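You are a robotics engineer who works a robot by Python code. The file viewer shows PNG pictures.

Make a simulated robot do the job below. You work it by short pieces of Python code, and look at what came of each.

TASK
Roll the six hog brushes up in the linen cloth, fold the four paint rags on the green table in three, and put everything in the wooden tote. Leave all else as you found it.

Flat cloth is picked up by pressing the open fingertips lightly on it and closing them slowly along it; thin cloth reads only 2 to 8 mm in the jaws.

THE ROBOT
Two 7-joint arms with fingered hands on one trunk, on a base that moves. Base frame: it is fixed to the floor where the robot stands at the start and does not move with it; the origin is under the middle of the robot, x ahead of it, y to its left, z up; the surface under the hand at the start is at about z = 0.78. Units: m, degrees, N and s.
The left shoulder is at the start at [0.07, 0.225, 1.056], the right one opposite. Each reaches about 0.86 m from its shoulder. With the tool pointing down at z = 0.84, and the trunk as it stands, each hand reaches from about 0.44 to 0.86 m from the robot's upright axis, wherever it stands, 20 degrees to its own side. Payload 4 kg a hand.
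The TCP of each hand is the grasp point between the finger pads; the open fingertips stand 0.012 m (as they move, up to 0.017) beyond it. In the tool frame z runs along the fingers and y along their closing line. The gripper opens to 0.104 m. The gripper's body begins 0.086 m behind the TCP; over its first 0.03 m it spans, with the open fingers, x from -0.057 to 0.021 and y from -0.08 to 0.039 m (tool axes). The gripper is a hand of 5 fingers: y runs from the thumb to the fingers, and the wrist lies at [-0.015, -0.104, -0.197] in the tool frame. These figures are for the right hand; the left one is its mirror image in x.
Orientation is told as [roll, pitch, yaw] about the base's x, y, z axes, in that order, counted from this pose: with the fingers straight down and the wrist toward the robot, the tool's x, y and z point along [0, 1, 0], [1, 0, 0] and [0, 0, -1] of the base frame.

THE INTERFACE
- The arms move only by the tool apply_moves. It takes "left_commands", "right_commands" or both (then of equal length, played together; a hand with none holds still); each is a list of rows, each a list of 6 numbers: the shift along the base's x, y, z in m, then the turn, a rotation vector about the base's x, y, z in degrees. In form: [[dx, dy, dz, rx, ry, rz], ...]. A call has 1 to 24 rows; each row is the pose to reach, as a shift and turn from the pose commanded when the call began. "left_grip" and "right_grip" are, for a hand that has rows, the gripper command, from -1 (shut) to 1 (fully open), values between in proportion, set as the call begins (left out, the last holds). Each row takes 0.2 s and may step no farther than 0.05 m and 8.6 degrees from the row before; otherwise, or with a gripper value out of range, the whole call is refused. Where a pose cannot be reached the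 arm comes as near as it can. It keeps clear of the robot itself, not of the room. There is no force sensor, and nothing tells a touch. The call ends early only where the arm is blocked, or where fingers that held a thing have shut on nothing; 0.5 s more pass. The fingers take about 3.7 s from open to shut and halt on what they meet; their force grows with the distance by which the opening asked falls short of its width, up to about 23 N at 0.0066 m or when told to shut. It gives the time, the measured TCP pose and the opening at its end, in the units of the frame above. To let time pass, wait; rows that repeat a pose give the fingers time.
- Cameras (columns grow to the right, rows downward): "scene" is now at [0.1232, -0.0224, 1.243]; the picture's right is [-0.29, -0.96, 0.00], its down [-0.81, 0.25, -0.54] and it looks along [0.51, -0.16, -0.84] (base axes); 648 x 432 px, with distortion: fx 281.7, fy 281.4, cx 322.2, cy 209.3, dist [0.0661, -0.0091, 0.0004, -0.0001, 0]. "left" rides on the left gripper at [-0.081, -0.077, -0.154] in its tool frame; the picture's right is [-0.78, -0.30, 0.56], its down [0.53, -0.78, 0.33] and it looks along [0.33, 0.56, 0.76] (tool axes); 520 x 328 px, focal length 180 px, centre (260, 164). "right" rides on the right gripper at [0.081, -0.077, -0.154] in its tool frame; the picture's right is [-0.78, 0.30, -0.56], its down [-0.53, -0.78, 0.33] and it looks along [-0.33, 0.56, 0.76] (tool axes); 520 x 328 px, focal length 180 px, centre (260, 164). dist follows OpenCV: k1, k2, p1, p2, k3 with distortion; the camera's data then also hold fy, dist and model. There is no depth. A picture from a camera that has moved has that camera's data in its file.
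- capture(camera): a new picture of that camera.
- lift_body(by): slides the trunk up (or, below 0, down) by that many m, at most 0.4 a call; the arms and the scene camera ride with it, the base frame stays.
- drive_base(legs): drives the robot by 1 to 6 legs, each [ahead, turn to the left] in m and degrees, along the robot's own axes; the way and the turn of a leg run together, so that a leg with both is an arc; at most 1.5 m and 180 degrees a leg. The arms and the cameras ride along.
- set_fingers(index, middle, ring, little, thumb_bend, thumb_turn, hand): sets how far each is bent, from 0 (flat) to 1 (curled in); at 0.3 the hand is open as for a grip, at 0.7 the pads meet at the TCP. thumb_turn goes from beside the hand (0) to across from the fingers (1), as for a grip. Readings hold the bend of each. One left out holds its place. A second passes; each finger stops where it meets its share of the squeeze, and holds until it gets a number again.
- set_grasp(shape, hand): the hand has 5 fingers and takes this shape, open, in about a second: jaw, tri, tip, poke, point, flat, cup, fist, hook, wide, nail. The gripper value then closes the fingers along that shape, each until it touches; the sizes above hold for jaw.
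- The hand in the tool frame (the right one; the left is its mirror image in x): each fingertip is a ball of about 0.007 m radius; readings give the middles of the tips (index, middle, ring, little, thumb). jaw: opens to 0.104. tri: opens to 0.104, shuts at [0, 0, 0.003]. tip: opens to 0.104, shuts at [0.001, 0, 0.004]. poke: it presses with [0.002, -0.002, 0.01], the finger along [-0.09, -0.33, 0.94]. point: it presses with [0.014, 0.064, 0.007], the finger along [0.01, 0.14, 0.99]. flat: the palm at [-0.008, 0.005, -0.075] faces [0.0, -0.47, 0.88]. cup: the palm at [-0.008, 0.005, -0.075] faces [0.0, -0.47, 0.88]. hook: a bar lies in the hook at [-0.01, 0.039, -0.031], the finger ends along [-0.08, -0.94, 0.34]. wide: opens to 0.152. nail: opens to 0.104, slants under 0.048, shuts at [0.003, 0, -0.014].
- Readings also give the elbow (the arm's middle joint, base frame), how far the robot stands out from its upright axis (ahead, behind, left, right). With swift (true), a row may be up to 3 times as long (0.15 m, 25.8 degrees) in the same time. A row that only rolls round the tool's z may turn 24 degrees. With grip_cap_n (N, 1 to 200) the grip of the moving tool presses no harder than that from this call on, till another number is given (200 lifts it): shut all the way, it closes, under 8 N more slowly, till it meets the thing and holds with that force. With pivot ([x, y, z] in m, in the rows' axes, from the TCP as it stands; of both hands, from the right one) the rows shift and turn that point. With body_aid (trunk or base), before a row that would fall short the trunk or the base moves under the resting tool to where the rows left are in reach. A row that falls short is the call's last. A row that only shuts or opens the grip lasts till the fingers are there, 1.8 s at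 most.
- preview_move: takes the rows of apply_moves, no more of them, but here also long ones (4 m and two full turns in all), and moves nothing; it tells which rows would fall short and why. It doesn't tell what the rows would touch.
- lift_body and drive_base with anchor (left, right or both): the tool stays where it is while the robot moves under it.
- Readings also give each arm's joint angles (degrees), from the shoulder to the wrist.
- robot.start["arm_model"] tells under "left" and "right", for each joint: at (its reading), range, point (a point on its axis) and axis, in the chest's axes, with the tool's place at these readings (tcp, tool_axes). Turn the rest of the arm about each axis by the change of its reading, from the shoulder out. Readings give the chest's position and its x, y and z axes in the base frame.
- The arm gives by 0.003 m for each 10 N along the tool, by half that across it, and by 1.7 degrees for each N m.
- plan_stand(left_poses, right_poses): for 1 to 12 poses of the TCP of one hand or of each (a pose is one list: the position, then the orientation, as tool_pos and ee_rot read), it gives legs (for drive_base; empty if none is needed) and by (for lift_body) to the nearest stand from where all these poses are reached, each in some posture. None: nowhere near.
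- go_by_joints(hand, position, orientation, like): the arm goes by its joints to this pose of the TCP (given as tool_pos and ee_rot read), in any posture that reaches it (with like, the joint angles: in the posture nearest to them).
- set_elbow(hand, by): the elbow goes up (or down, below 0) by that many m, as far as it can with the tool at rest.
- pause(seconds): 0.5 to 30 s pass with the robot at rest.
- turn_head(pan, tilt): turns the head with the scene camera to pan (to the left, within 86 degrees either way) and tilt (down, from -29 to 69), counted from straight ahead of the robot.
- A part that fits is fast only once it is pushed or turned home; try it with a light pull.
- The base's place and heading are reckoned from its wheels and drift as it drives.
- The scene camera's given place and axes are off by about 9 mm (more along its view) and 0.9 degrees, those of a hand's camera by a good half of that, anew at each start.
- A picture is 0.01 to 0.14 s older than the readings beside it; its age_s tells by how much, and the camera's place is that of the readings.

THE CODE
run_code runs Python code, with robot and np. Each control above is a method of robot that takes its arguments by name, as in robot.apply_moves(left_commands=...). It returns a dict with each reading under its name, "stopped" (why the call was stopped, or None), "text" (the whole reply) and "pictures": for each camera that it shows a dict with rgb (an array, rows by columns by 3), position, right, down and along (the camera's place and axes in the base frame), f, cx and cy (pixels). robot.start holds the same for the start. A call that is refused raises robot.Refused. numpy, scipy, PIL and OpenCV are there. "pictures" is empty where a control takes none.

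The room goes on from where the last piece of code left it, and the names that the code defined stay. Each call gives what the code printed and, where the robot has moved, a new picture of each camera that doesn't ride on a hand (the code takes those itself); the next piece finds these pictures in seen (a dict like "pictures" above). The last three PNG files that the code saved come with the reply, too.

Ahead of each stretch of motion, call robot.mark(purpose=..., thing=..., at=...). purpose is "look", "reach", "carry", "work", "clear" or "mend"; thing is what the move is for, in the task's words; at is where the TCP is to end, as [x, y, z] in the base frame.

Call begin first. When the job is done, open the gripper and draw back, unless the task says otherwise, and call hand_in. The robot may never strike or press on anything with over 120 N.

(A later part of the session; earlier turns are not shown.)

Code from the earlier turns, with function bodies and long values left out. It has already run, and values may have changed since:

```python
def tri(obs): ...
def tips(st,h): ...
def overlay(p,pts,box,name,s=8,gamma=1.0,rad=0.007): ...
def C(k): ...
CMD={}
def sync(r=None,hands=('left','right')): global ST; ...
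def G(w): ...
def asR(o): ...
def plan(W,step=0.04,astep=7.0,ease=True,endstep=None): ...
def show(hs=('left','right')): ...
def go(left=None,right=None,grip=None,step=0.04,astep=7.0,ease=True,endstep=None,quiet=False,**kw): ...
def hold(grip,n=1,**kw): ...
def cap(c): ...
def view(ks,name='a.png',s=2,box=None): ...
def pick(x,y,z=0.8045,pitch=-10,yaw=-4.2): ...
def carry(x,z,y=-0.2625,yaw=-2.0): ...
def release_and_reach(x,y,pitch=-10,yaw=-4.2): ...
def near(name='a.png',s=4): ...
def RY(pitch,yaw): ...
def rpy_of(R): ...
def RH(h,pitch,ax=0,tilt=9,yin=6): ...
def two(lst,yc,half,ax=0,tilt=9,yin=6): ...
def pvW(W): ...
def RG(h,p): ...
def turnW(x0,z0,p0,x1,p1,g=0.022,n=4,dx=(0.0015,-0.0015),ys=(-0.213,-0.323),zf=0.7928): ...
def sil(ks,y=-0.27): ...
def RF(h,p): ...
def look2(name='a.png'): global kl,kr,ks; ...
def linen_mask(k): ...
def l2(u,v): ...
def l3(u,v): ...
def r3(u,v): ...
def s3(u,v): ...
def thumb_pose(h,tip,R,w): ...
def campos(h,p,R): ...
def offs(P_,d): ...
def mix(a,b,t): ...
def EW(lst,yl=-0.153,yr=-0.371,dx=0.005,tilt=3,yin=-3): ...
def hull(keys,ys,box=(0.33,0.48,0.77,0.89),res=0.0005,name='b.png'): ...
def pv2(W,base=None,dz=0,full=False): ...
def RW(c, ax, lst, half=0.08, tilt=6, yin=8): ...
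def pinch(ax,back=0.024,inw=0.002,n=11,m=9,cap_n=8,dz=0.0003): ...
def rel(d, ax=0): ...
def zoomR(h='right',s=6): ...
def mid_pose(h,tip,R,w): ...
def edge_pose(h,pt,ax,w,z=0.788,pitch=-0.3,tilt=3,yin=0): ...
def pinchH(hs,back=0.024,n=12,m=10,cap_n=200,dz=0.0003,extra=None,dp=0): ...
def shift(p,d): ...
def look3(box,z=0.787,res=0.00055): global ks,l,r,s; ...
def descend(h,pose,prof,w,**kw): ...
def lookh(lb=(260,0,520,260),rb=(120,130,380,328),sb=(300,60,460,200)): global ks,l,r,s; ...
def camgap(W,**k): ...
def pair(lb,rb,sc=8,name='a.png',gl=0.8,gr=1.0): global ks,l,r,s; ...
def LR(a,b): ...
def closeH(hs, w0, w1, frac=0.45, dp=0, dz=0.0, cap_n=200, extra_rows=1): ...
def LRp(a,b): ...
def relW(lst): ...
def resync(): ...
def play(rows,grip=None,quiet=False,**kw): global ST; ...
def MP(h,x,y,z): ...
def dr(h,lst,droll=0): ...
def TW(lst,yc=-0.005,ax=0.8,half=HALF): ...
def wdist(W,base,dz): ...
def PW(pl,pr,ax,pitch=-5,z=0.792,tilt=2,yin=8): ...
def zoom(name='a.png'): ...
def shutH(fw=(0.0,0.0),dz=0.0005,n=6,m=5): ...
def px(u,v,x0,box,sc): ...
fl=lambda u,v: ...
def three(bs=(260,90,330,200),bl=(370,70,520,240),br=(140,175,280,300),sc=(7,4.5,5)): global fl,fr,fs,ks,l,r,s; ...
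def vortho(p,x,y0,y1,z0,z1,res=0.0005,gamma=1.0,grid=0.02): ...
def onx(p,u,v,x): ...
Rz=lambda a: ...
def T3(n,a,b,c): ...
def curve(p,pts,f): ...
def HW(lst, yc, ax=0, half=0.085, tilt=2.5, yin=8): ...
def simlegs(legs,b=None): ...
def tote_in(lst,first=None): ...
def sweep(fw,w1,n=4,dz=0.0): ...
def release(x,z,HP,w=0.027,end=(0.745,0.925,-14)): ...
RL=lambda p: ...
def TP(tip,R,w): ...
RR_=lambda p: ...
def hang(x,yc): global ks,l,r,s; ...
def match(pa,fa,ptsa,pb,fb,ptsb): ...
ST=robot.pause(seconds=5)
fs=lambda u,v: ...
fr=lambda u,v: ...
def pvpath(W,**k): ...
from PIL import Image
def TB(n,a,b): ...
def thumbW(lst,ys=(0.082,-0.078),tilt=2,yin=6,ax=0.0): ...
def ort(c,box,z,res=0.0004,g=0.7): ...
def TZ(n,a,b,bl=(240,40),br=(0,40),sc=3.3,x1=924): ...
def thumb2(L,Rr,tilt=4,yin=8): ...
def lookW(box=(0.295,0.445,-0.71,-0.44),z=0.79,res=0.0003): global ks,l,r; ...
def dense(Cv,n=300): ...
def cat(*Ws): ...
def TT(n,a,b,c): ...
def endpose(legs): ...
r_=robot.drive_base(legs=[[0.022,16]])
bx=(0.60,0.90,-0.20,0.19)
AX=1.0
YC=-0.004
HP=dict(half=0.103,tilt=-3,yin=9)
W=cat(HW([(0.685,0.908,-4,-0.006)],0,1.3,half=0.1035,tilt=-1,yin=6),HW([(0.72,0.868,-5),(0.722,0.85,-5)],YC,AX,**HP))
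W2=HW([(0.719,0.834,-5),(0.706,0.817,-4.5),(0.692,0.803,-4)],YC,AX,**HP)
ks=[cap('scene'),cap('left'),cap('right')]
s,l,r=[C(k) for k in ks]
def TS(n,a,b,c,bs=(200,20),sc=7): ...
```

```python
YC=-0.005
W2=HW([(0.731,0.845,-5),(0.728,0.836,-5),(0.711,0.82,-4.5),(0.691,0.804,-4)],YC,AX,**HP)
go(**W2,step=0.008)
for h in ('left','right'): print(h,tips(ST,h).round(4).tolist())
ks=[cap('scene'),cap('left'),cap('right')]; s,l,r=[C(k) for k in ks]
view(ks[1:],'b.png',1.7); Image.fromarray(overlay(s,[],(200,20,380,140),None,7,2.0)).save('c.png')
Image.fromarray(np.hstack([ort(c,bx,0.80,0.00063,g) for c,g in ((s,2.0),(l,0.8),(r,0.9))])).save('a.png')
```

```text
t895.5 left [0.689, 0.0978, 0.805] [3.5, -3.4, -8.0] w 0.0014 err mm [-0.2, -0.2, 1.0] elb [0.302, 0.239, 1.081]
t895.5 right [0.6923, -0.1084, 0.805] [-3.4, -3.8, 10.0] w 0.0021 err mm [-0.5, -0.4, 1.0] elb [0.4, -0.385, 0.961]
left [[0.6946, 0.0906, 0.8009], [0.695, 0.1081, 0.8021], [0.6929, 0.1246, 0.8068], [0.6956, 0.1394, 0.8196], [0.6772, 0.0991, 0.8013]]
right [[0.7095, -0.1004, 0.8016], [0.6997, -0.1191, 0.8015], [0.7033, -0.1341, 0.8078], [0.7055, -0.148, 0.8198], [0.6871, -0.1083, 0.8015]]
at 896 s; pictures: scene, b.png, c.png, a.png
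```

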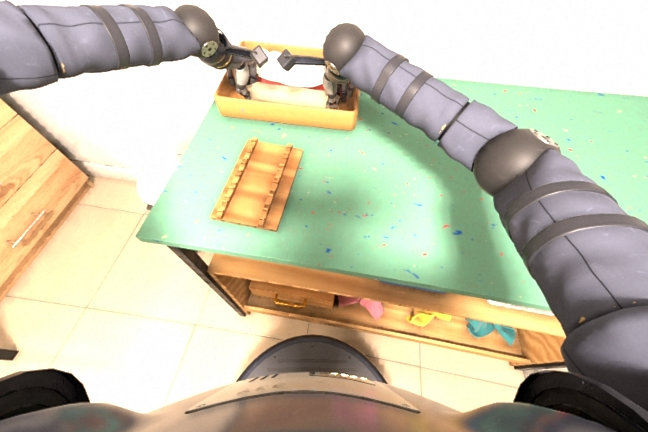

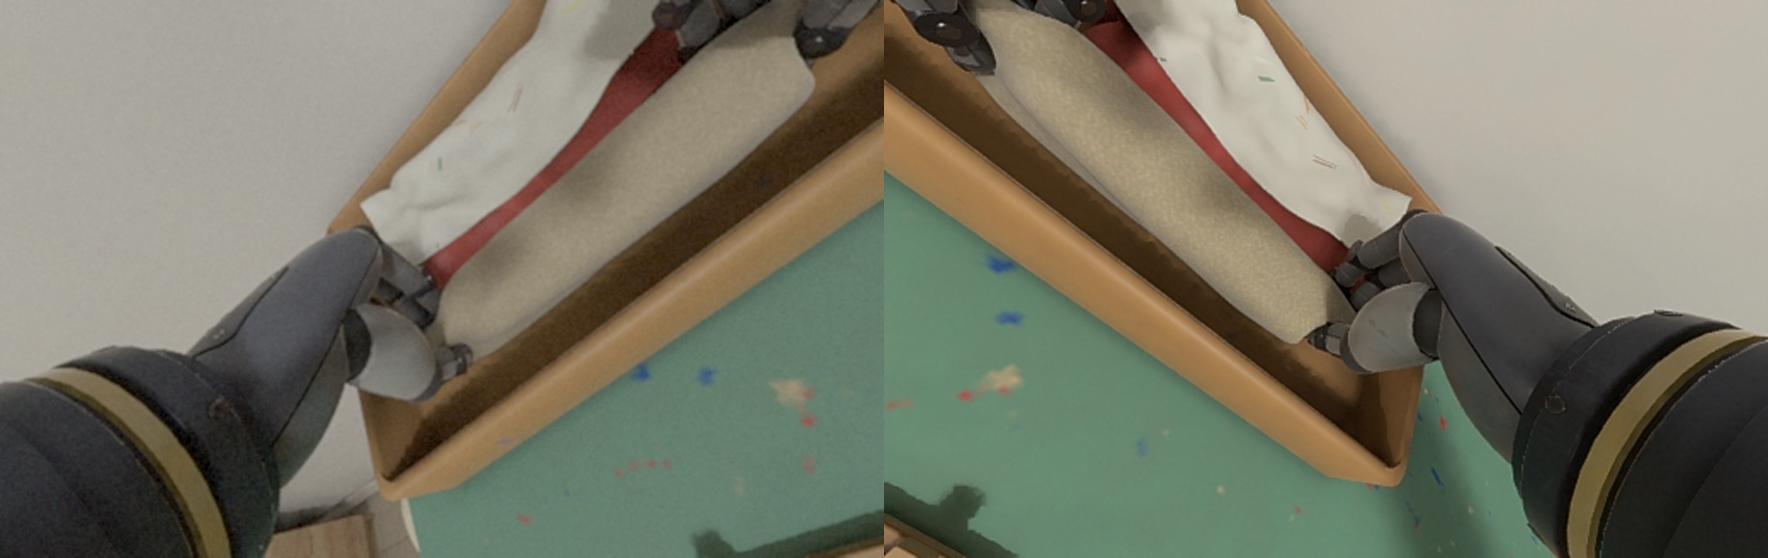

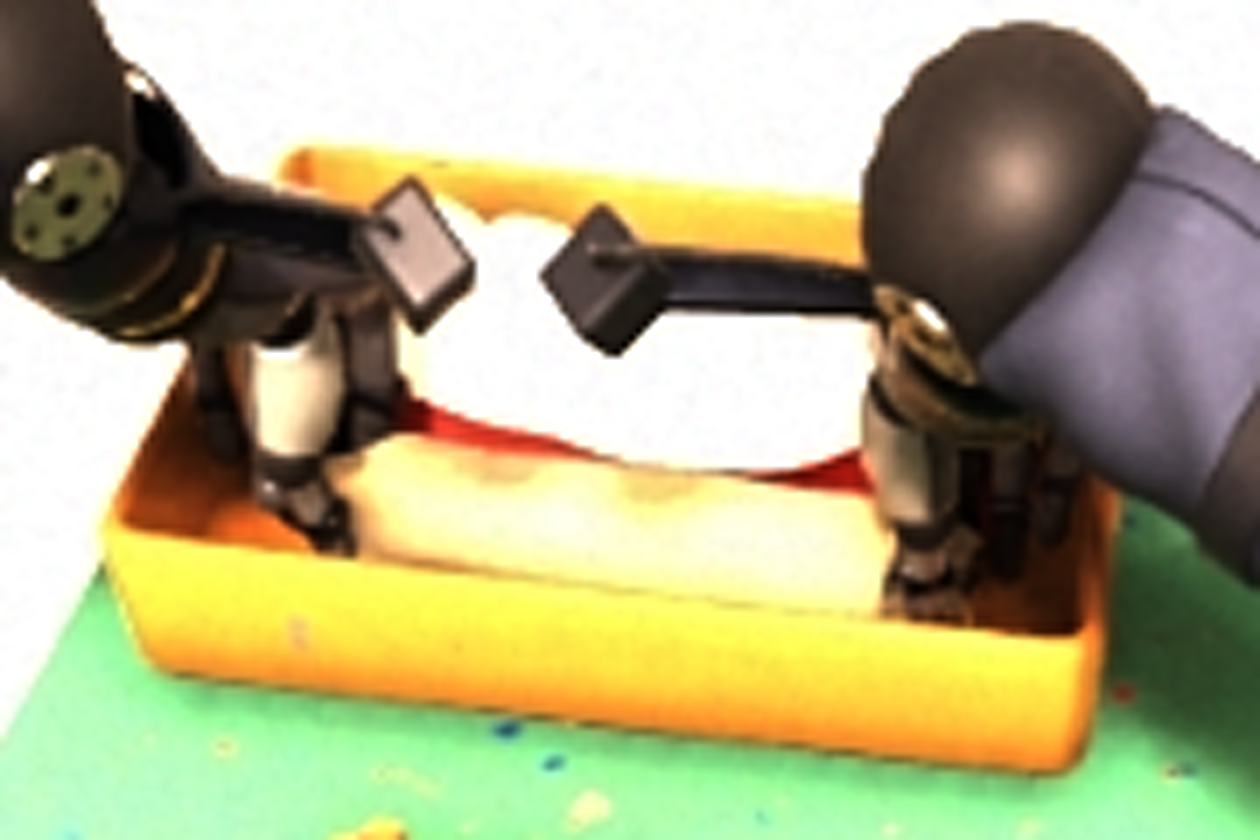

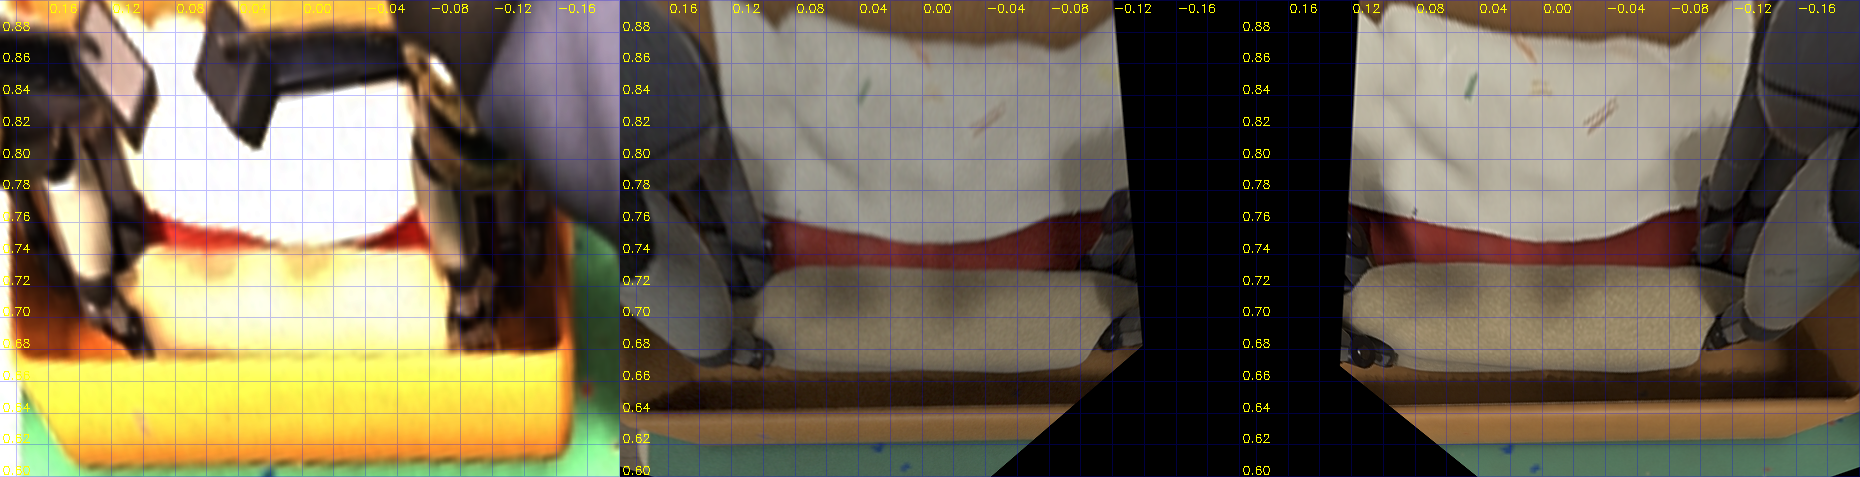

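```python
robot.mark(purpose='clear',thing='linen roll with the six hog brushes',at=[0.69,YC,0.93])
n=7; t=(np.arange(1,n+1)/n)[:,None]
r1={h:np.c_[t*[0.004,0,0.0005],np.zeros((n,3))] for h in ('left','right')}
W={}
for h in ('left','right'):
    p,R=CMD[h]; W[h]=[(p+[0.004,0,0.0005],R),(p+[0.004,0,0.02],R),(p+[0.004,0,0.06],R)]
W=cat(W,HW([(0.69,0.93,-4)],YC,AX,half=0.108,tilt=0,yin=9))
r2=plan(W,step=0.012); k=r2['left'][:,2]>0.003
print(pvpath(W,step=0.012))
play({h:np.vstack([r1[h],r2[h][k]]) for h in r1},{'left':G(0.042),'right':G(0.042)},grip_cap_n=200)
look3((0.61,0.88,-0.18,0.17),0.81,0.00058)
a=np.hstack([overlay(l,[],(240,70,500,328),None,3.5,0.8),overlay(r,[],(20,70,280,328),None,3.5,0.9)])
Image.fromarray(a).save('b.png')
Image.fromarray(overlay(s,[],(200,20,380,140),None,7,2.0)).save('c.png')
```

```text
every row is in reach
t901.3 left [0.6873, 0.1026, 0.9305] [0.8, -3.9, -7.9] w 0.0408 err mm [-0.8, -0.4, 0.5] elb [0.286, 0.251, 1.129]
t901.3 right [0.6913, -0.1135, 0.9305] [-0.8, -3.9, 10.0] w 0.0429 err mm [-0.6, -0.5, 0.5] elb [0.413, -0.389, 1.019]
at 901 s; pictures: scene, a.png, b.png, c.png
```

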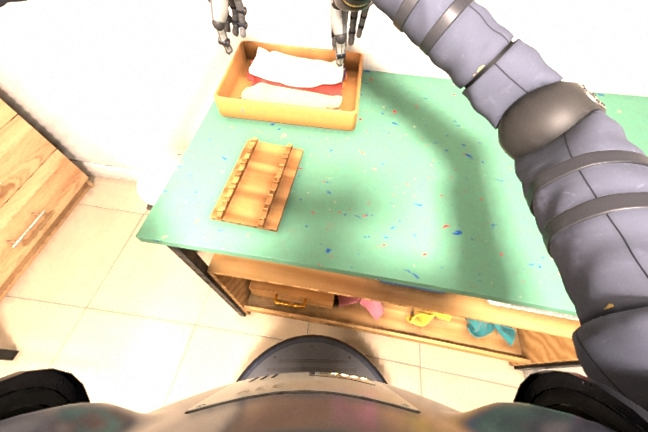

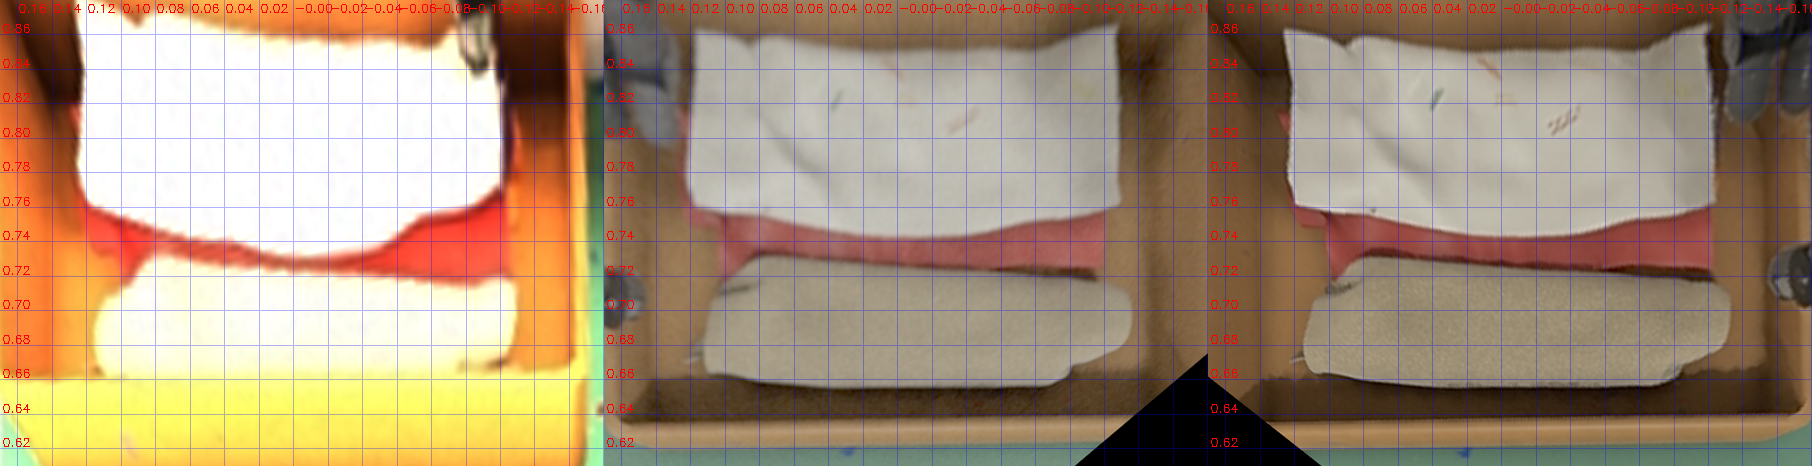

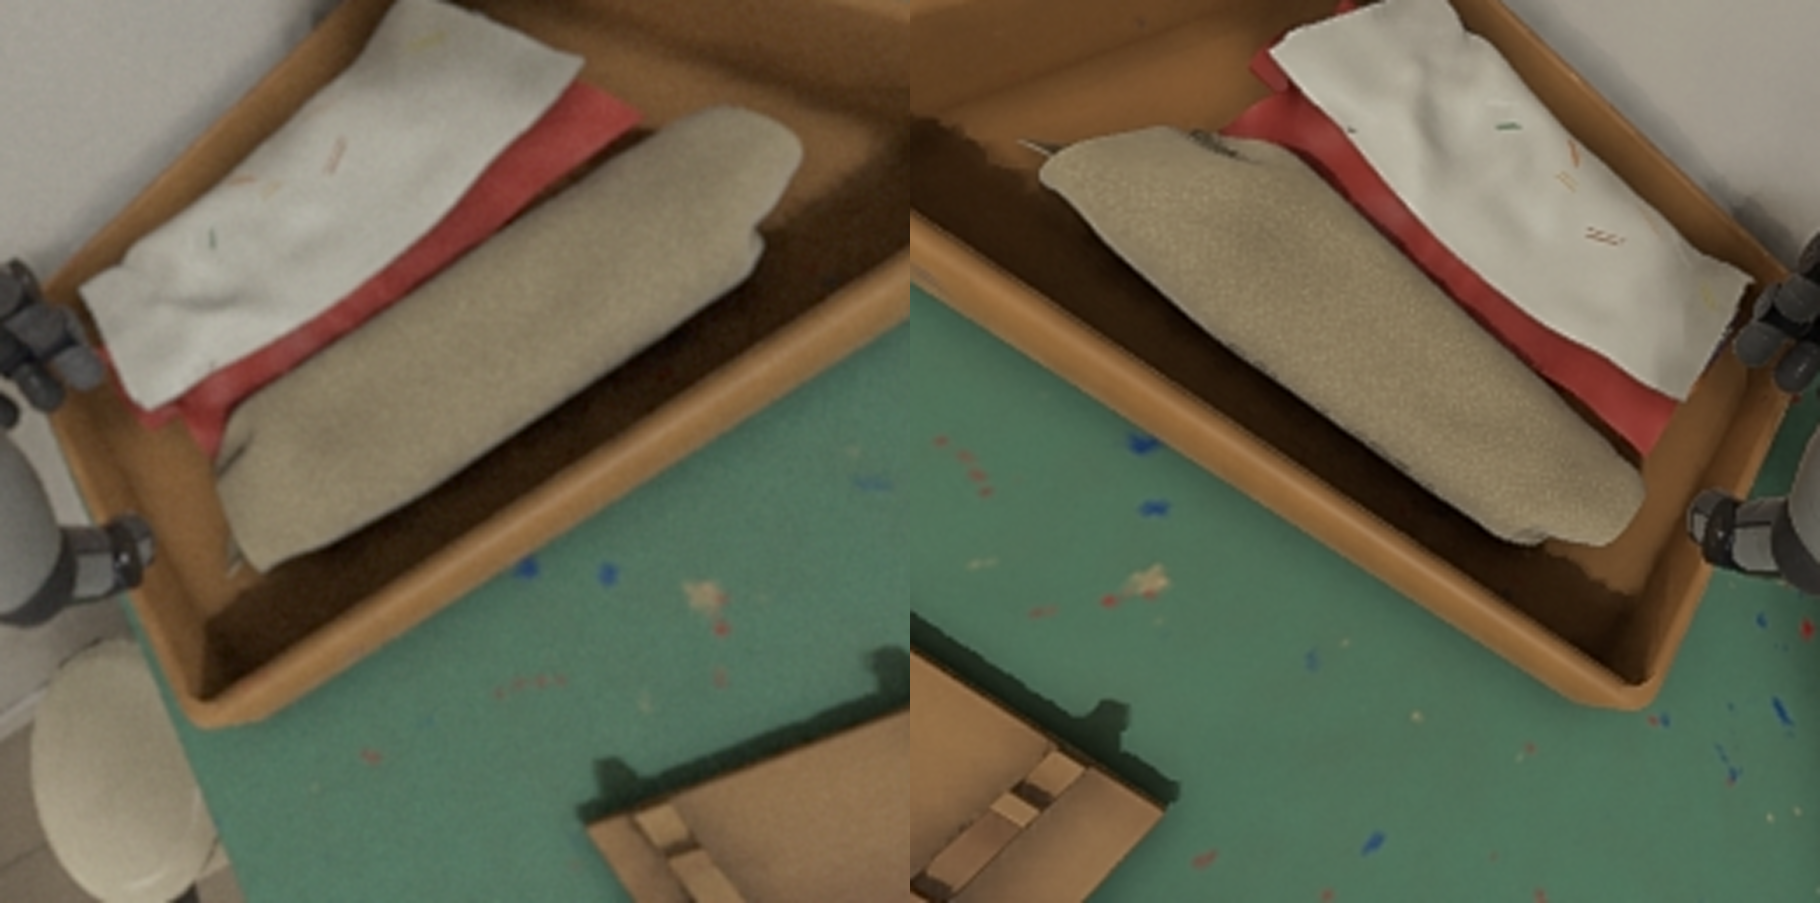

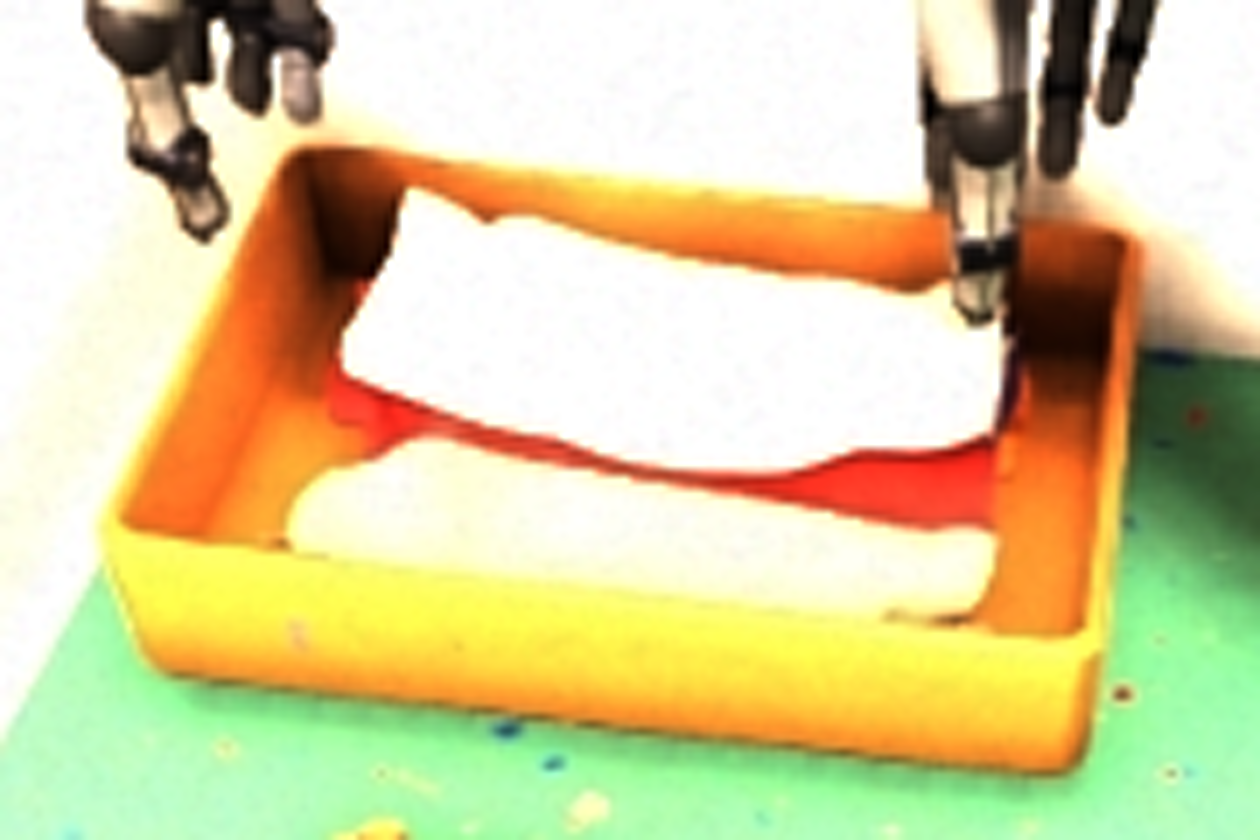

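```python
robot.mark(purpose='clear',thing='wooden tote',at=[0.53,-0.07,0.975])
W=HW([(0.62,0.962,-5,-0.03),(0.53,0.975,-6,-0.07)],0,4,half=0.135,tilt=2,yin=8)
print(camgap(W).min(1),pvpath(W))
go(**W,step=0.035,grip={'left':1,'right':1})
ks=[cap('scene'),cap('left'),cap('right')]; s,l,r=[C(k) for k in ks]
view(ks[1:],'b.png',1.7)
im=(255*(s['rgb']/255.)**1.6).astype(np.uint8); Image.fromarray(im).resize((1620,1080),Image.LANCZOS).save('c.png')
```

```text
[0.096 0.23 ] every row is in reach
t903.3 left [0.5203, 0.0639, 0.975] [-1.2, -6.0, -3.8] w 0.0954 err mm [-0.3, -0.8, 0.0] elb [0.192, 0.324, 1.173]
t903.3 right [0.5389, -0.2051, 0.9752] [1.0, -6.4, 11.9] w 0.1019 err mm [-0.5, -0.4, 0.2] elb [0.382, -0.516, 1.006]
at 904 s; pictures: scene, b.png, c.png
```

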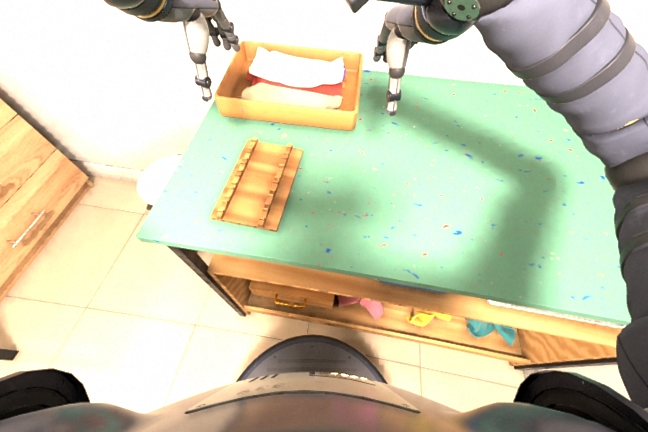

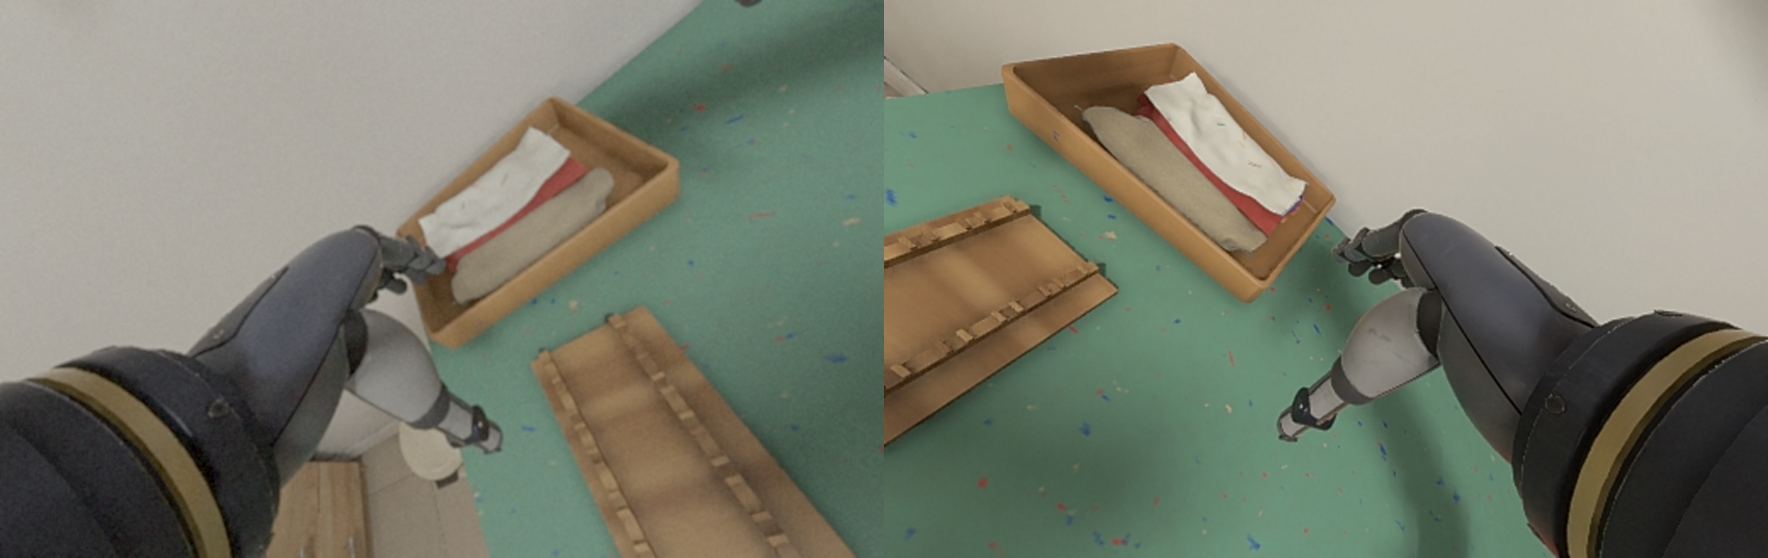

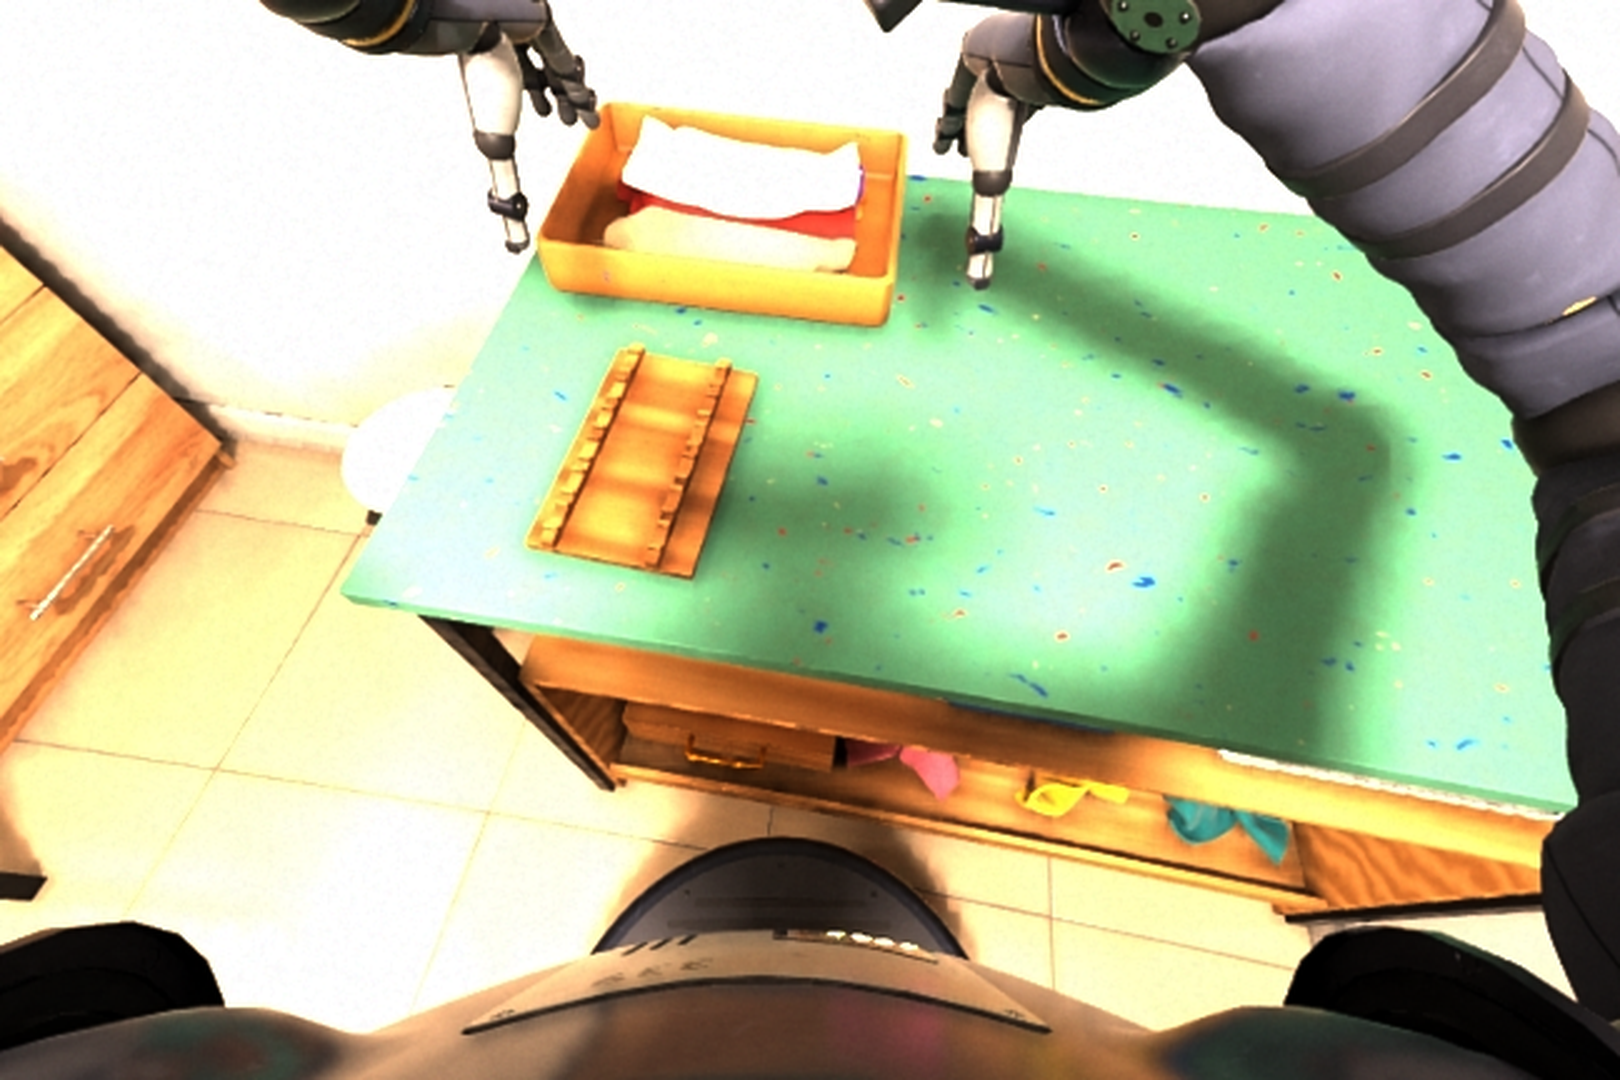

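Request:
hand_in()

```text
Handed in.
```

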